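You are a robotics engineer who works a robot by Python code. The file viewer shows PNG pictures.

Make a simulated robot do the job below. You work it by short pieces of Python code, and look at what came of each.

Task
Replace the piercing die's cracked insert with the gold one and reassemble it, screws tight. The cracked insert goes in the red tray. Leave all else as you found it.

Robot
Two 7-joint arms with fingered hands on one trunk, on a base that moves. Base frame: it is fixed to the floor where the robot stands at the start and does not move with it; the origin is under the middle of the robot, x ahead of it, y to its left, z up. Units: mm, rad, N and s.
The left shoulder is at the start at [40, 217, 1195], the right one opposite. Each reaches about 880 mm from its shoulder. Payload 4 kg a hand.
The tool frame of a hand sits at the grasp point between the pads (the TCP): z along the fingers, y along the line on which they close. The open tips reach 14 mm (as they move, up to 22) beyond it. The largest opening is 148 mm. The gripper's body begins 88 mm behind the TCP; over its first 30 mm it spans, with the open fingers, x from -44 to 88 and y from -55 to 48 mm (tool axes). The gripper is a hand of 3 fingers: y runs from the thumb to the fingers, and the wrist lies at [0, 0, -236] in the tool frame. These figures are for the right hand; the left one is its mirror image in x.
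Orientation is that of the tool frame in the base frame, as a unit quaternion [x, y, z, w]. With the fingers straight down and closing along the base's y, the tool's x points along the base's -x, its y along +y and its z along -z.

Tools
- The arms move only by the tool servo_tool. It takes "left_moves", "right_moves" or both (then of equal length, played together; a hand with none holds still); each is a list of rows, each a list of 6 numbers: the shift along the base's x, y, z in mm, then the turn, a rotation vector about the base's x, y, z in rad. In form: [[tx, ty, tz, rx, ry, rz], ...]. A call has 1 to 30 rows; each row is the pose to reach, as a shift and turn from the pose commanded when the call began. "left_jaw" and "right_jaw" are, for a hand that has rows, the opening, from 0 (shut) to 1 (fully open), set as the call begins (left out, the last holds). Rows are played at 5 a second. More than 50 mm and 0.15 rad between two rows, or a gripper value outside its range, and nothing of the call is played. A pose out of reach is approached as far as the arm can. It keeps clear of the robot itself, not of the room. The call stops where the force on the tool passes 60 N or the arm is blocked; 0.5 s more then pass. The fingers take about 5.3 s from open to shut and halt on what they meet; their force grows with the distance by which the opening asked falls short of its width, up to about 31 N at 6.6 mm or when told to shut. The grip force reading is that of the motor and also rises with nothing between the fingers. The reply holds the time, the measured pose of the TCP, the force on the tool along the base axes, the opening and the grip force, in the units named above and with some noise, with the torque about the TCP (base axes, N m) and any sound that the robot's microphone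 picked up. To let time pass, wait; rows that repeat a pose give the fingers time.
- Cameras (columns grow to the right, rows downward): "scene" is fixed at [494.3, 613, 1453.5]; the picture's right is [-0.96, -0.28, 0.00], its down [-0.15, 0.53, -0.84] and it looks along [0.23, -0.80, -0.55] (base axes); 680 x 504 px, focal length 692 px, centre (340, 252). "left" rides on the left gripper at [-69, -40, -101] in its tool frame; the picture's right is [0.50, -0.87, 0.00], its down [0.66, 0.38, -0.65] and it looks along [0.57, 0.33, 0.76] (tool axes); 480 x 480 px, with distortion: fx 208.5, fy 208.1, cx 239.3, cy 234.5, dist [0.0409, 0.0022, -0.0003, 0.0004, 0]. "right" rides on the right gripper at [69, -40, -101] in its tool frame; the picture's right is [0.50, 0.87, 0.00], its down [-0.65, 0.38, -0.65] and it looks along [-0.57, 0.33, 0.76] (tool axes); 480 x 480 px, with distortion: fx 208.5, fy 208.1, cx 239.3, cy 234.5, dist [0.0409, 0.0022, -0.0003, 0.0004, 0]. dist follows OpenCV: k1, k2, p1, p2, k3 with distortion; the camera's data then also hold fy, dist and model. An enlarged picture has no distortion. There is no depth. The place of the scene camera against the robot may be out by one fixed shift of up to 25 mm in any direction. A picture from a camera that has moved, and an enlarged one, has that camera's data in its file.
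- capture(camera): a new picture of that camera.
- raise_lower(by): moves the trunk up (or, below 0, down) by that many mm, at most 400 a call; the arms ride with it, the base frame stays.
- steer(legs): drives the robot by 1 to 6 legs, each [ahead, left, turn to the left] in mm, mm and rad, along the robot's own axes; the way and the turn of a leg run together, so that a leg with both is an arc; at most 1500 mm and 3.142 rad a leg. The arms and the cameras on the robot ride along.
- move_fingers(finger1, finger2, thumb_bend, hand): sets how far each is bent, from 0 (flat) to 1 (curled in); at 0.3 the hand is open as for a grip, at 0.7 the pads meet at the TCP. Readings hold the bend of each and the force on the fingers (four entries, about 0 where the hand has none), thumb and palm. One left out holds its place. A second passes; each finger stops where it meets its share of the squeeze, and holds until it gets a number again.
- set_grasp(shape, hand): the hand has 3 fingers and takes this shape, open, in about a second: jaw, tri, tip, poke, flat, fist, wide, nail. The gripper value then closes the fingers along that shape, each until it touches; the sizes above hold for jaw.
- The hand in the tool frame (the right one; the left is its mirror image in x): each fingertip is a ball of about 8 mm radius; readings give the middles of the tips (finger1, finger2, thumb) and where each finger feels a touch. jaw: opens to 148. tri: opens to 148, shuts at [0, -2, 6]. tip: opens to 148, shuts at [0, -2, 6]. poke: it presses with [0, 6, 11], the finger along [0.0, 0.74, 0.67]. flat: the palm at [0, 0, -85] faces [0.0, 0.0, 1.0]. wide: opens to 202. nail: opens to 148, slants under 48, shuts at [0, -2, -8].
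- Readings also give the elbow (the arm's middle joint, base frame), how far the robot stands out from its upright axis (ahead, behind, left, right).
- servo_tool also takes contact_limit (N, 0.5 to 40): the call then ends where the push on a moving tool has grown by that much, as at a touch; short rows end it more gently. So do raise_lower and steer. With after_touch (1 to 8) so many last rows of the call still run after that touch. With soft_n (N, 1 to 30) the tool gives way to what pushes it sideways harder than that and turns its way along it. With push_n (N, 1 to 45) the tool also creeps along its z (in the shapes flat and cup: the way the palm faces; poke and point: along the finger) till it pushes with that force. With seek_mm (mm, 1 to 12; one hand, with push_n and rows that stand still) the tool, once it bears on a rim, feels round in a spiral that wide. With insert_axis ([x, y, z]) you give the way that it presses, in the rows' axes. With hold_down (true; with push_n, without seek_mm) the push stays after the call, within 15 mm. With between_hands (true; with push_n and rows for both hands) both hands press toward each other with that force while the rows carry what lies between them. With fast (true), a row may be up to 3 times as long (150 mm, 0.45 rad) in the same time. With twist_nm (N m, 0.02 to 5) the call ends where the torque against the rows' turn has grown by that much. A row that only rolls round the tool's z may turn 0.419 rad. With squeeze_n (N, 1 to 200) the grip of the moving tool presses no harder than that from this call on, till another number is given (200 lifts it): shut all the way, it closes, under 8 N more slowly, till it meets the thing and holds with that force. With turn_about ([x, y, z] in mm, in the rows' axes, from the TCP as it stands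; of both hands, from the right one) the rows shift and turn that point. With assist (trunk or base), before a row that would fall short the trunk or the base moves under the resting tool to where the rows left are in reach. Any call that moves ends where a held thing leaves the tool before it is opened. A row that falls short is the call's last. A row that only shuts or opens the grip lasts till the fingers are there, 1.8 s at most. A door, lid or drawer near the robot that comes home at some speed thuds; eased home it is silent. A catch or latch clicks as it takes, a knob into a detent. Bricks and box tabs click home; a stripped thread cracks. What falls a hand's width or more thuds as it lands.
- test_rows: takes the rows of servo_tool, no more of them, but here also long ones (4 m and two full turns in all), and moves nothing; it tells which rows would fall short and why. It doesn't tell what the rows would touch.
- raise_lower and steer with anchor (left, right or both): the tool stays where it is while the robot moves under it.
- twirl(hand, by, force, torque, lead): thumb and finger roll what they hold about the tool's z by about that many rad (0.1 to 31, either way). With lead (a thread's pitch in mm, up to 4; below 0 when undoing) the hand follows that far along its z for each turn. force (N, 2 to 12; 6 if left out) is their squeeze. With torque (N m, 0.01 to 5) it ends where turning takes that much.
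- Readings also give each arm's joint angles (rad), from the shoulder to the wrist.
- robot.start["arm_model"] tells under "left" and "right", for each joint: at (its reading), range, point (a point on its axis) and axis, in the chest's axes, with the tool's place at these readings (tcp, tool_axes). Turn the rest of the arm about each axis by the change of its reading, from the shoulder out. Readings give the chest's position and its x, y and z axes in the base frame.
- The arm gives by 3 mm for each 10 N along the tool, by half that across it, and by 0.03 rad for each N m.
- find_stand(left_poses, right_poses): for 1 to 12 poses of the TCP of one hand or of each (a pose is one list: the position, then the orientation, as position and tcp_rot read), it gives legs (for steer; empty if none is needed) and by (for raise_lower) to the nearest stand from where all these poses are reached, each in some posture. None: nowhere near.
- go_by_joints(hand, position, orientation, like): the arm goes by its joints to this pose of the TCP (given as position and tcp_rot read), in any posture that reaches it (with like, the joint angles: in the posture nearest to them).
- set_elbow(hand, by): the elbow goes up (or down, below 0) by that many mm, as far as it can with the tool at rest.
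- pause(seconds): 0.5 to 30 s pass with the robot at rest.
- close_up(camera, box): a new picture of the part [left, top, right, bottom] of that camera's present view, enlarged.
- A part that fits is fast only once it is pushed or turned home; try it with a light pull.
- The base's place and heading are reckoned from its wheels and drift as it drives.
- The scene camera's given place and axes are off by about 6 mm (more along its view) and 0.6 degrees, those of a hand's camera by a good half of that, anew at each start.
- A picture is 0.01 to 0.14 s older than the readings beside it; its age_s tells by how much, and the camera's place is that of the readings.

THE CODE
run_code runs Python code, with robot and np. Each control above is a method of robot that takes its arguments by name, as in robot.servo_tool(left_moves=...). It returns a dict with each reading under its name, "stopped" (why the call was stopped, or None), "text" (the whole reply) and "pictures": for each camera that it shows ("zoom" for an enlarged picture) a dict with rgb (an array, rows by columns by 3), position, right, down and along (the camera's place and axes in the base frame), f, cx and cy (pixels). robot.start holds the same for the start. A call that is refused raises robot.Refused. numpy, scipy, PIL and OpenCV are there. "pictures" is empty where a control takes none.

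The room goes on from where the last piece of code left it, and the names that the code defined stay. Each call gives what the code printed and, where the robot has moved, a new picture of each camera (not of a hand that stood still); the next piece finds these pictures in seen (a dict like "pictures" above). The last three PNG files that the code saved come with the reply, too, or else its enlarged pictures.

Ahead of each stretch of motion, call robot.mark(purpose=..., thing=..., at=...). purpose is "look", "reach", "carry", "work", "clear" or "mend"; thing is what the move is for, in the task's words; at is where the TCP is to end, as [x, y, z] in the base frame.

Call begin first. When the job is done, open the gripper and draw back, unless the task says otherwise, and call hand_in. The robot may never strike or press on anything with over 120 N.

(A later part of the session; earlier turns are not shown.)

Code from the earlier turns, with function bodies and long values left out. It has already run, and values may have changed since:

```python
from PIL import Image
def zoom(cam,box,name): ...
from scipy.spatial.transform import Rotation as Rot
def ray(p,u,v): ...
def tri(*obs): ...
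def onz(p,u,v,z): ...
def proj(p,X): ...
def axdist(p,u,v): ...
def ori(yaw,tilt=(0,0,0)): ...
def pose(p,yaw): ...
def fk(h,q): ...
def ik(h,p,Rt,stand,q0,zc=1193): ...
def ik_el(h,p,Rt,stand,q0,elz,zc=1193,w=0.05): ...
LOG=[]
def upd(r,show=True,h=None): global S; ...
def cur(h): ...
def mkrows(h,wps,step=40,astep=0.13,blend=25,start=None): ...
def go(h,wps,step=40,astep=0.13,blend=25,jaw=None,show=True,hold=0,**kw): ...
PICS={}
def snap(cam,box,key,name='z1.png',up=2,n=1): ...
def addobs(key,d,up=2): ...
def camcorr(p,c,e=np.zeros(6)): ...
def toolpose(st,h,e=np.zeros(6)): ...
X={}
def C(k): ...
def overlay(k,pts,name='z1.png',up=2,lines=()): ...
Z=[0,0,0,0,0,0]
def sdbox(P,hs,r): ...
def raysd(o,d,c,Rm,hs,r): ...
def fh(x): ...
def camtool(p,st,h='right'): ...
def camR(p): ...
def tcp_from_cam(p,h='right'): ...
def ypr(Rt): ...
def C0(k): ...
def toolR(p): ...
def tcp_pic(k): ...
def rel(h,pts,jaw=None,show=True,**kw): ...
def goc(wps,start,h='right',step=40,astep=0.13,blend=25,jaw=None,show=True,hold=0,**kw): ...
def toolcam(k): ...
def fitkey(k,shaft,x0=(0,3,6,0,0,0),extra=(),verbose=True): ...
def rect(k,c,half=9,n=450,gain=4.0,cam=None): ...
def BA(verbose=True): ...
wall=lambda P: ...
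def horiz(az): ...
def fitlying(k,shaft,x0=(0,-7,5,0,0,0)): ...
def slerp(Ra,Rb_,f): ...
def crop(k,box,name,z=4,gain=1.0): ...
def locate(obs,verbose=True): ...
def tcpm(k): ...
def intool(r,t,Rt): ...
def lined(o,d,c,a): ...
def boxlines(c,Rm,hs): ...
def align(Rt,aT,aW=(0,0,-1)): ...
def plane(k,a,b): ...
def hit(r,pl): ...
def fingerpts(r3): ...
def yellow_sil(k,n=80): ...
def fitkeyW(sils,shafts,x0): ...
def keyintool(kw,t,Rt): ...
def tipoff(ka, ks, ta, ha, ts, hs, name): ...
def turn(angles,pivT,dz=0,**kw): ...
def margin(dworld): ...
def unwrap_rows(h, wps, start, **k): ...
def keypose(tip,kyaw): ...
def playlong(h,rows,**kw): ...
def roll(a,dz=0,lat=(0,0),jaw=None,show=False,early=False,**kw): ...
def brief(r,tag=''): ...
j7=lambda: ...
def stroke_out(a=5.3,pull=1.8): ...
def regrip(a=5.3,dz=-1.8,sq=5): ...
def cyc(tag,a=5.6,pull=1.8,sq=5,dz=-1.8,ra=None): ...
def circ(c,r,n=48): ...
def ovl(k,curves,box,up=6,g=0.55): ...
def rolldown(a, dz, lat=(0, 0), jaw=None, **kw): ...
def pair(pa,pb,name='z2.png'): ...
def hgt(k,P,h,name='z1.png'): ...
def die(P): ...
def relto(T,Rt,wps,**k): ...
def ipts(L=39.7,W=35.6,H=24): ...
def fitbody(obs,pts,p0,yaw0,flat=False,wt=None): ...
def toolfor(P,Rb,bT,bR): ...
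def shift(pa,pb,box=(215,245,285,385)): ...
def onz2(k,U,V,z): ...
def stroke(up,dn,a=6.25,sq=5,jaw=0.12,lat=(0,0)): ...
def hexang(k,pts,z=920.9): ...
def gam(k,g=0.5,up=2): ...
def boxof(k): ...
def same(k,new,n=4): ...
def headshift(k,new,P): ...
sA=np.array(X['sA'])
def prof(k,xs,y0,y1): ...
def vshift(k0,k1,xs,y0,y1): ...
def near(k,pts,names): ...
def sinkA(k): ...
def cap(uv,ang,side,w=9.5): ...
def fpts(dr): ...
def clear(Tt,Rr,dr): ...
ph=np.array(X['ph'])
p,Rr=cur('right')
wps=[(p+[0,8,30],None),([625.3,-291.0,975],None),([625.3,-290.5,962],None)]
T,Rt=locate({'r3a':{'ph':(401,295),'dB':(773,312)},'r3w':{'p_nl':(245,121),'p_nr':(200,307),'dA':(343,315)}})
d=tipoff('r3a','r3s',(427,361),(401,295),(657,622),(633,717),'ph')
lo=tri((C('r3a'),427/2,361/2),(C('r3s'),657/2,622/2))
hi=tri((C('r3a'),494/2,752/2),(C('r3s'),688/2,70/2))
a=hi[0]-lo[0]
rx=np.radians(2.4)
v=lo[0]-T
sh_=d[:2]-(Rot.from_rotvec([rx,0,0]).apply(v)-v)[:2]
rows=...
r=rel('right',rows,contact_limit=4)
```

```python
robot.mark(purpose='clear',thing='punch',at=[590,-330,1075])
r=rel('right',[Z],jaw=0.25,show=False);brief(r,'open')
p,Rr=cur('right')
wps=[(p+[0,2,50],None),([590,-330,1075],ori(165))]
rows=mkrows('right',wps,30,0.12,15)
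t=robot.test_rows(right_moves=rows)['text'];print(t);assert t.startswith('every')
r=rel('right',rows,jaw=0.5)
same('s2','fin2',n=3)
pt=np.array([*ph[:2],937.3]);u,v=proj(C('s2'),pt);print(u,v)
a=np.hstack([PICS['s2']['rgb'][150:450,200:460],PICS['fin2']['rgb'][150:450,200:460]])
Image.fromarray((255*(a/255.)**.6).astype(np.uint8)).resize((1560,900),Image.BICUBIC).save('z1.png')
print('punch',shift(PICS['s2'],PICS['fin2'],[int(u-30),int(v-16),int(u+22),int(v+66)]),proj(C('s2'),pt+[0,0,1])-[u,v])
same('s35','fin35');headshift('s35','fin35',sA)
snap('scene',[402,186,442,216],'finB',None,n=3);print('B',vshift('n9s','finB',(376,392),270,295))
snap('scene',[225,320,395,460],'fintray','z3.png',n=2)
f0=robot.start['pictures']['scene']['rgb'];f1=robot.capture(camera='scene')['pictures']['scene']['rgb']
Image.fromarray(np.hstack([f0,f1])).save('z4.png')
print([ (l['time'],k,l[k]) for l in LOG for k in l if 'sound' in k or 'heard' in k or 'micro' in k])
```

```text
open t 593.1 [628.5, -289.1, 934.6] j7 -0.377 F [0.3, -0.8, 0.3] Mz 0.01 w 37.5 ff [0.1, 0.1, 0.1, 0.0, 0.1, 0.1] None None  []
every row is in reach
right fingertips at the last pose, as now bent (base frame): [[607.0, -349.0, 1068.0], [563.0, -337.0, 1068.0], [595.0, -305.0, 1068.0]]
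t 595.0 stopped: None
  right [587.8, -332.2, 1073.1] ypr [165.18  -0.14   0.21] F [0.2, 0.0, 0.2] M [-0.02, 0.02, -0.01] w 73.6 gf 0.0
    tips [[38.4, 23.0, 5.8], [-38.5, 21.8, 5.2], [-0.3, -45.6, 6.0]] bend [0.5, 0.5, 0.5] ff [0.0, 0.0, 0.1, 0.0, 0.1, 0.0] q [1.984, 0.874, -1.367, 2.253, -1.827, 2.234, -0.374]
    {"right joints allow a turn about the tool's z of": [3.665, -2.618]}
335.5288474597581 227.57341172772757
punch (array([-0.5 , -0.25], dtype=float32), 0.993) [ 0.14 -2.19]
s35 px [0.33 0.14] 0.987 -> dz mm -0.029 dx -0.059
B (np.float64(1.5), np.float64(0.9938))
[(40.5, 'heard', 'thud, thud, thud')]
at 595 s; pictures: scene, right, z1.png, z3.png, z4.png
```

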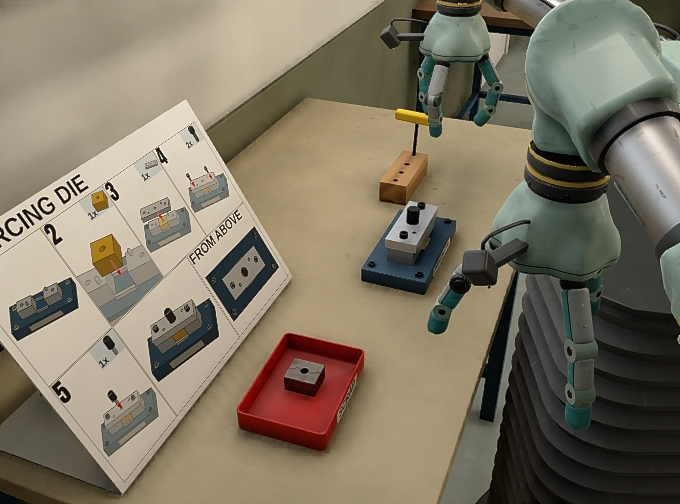

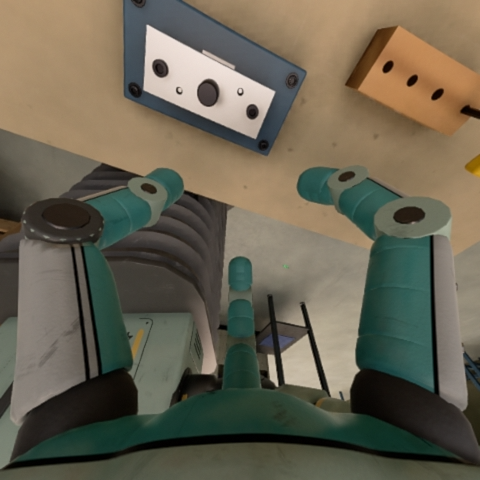

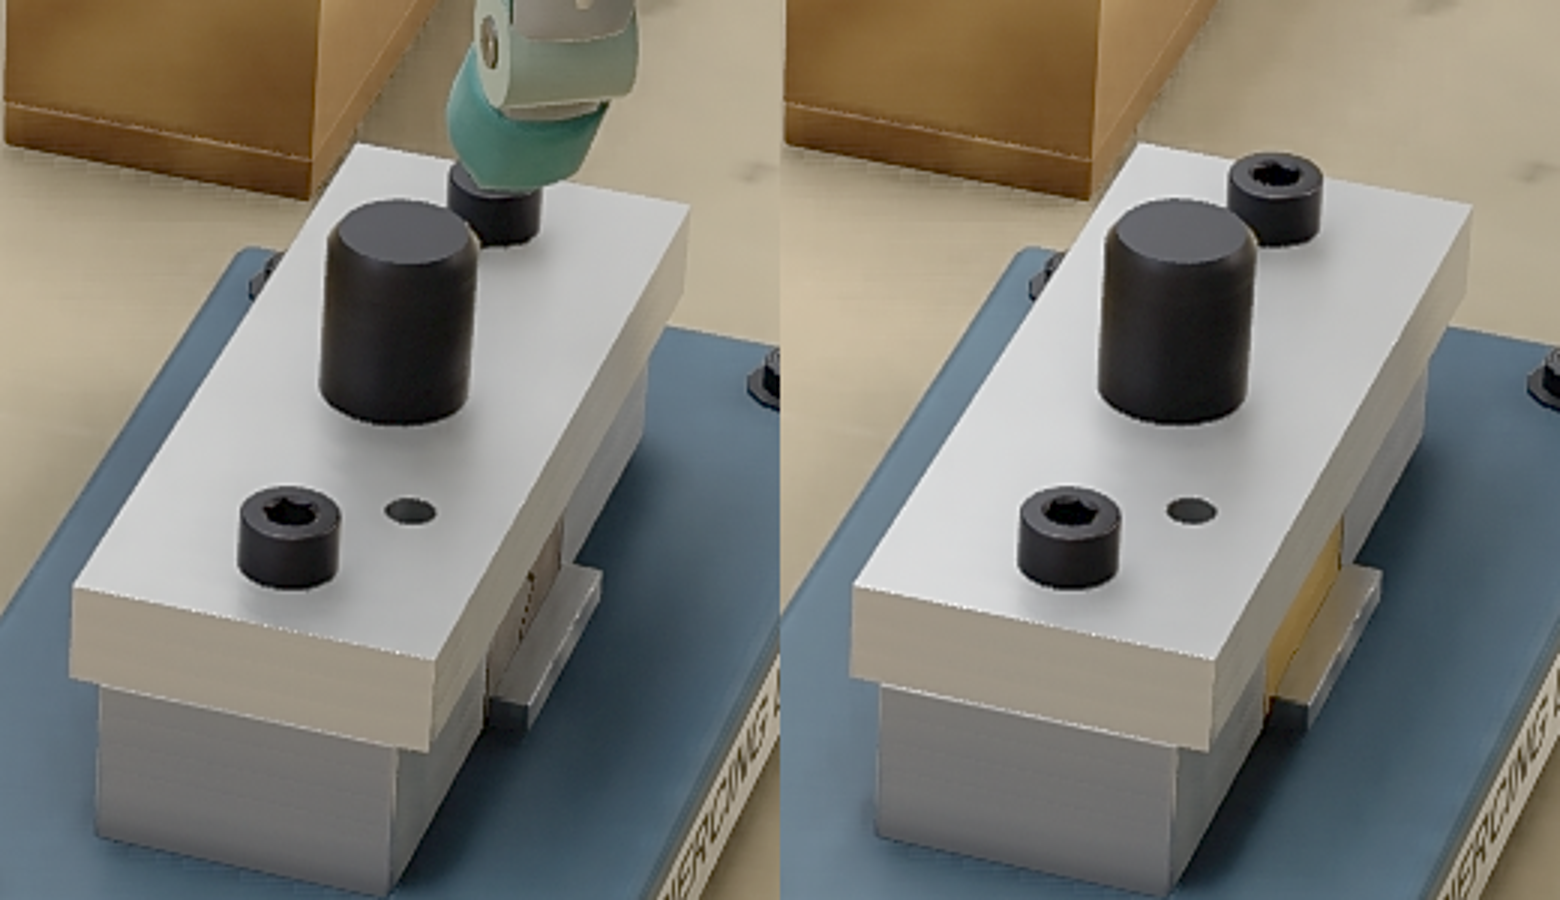

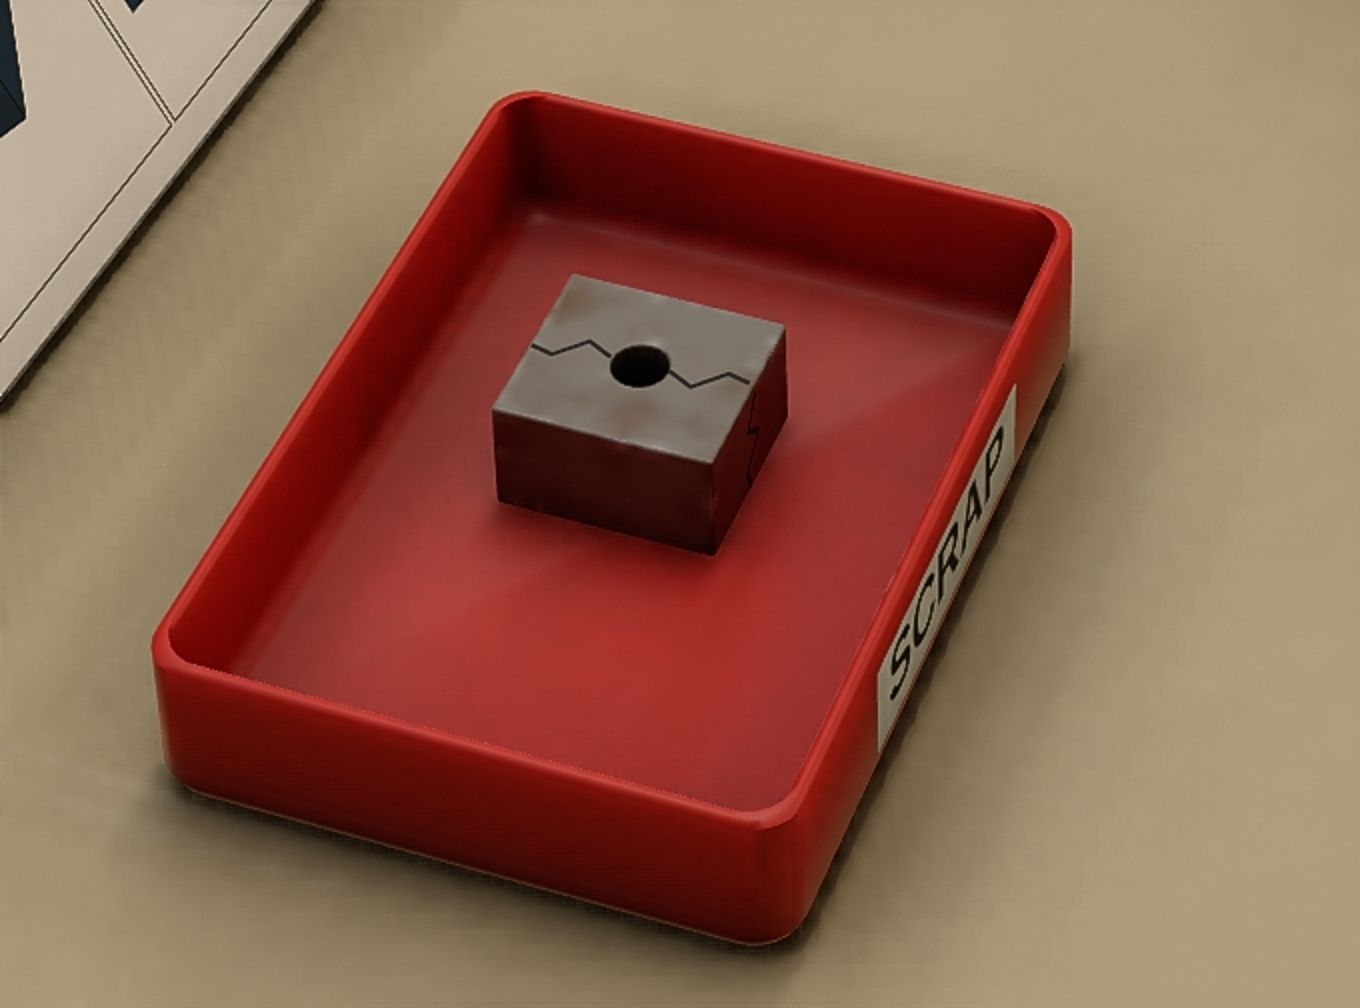

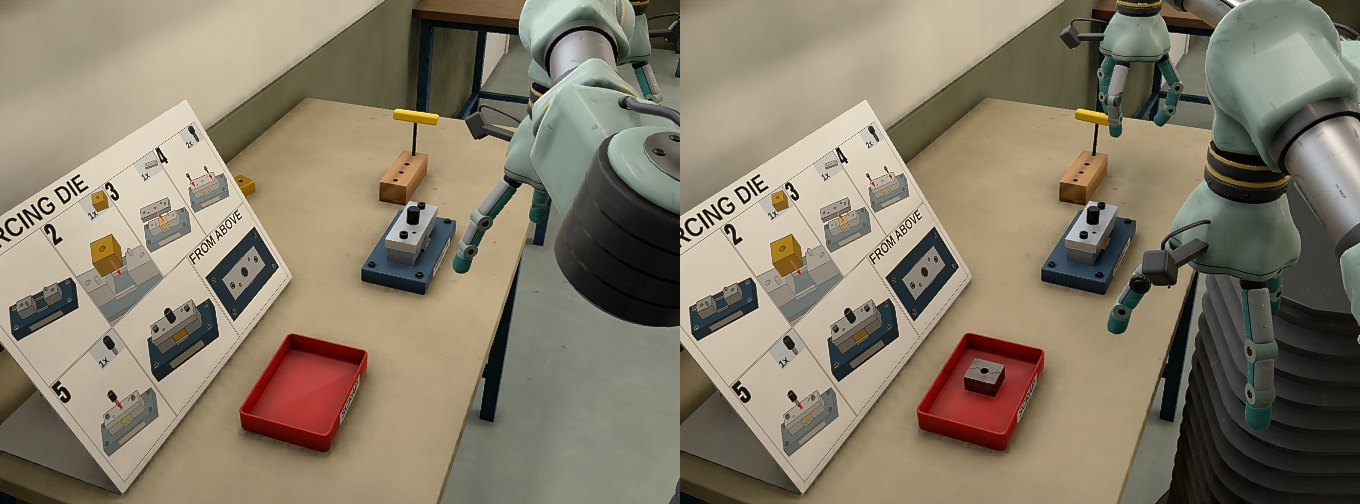

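```python
snap('scene',[394,226,414,241],'hA3',None,n=4);snap('scene',[411,198,431,213],'hB3',None,n=4)
r=upd(robot.pause(seconds=5),False)
snap('scene',[394,226,414,241],'hA4',None,n=4);snap('scene',[411,198,431,213],'hB4',None,n=4)
cr=lambda k,u,v:PICS[k]['rgb'][v-70:v+120,u-90:u+90]
a=np.vstack([np.hstack([cr(k,338,238) for k in ('hA1','hA3','hA4')]),np.hstack([cr(k,349,220) for k in ('hB1','hB3','hB4')])])
Image.fromarray((255*(a/255.)**.45).astype(np.uint8)).resize((1620,1140),Image.BICUBIC).save('z1.png')
for k in ('hA3','hA4'): print(k,vshift('hA1',k,(310,370),194,212))
for k in ('hB3','hB4'): print(k,vshift('hB1',k,(330,380),180,198))
print(r['time'])
```

```text
hA3 (np.float64(0.65), np.float64(0.9894))
hA4 (np.float64(0.65), np.float64(0.9892))
hB3 (np.float64(1.5), np.float64(0.976))
hB4 (np.float64(1.5), np.float64(0.9758))
600.0
at 600 s; pictures: scene, z1.png
```

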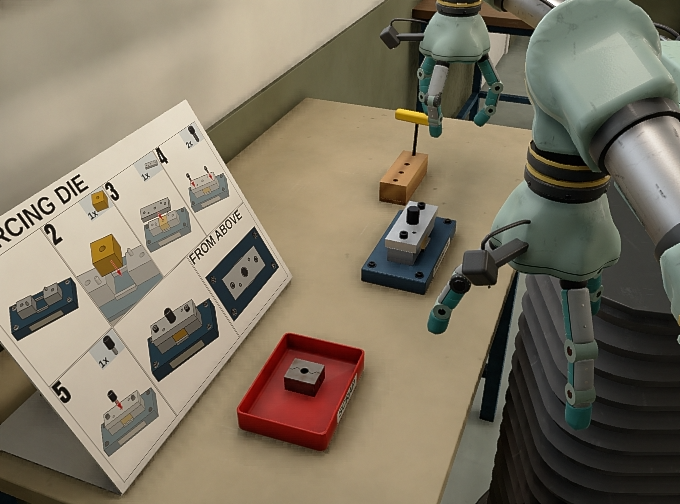

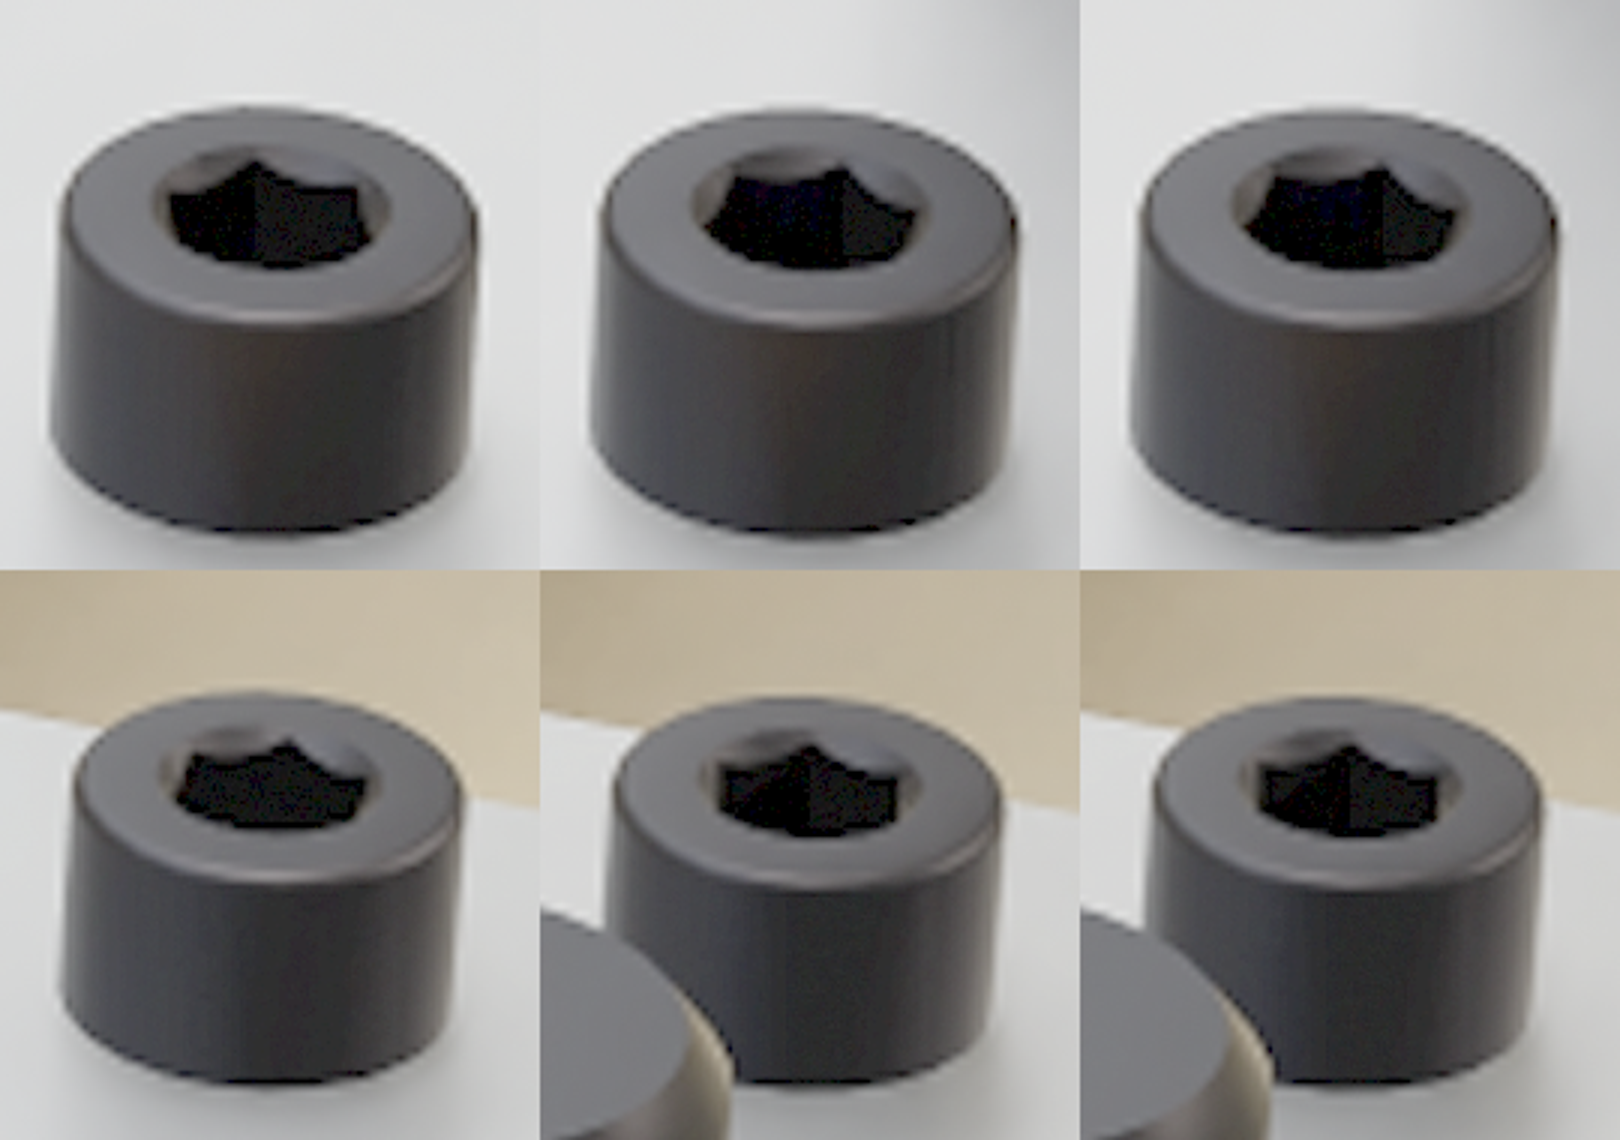

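Request:
hand_in()

```text
Handed in.
```

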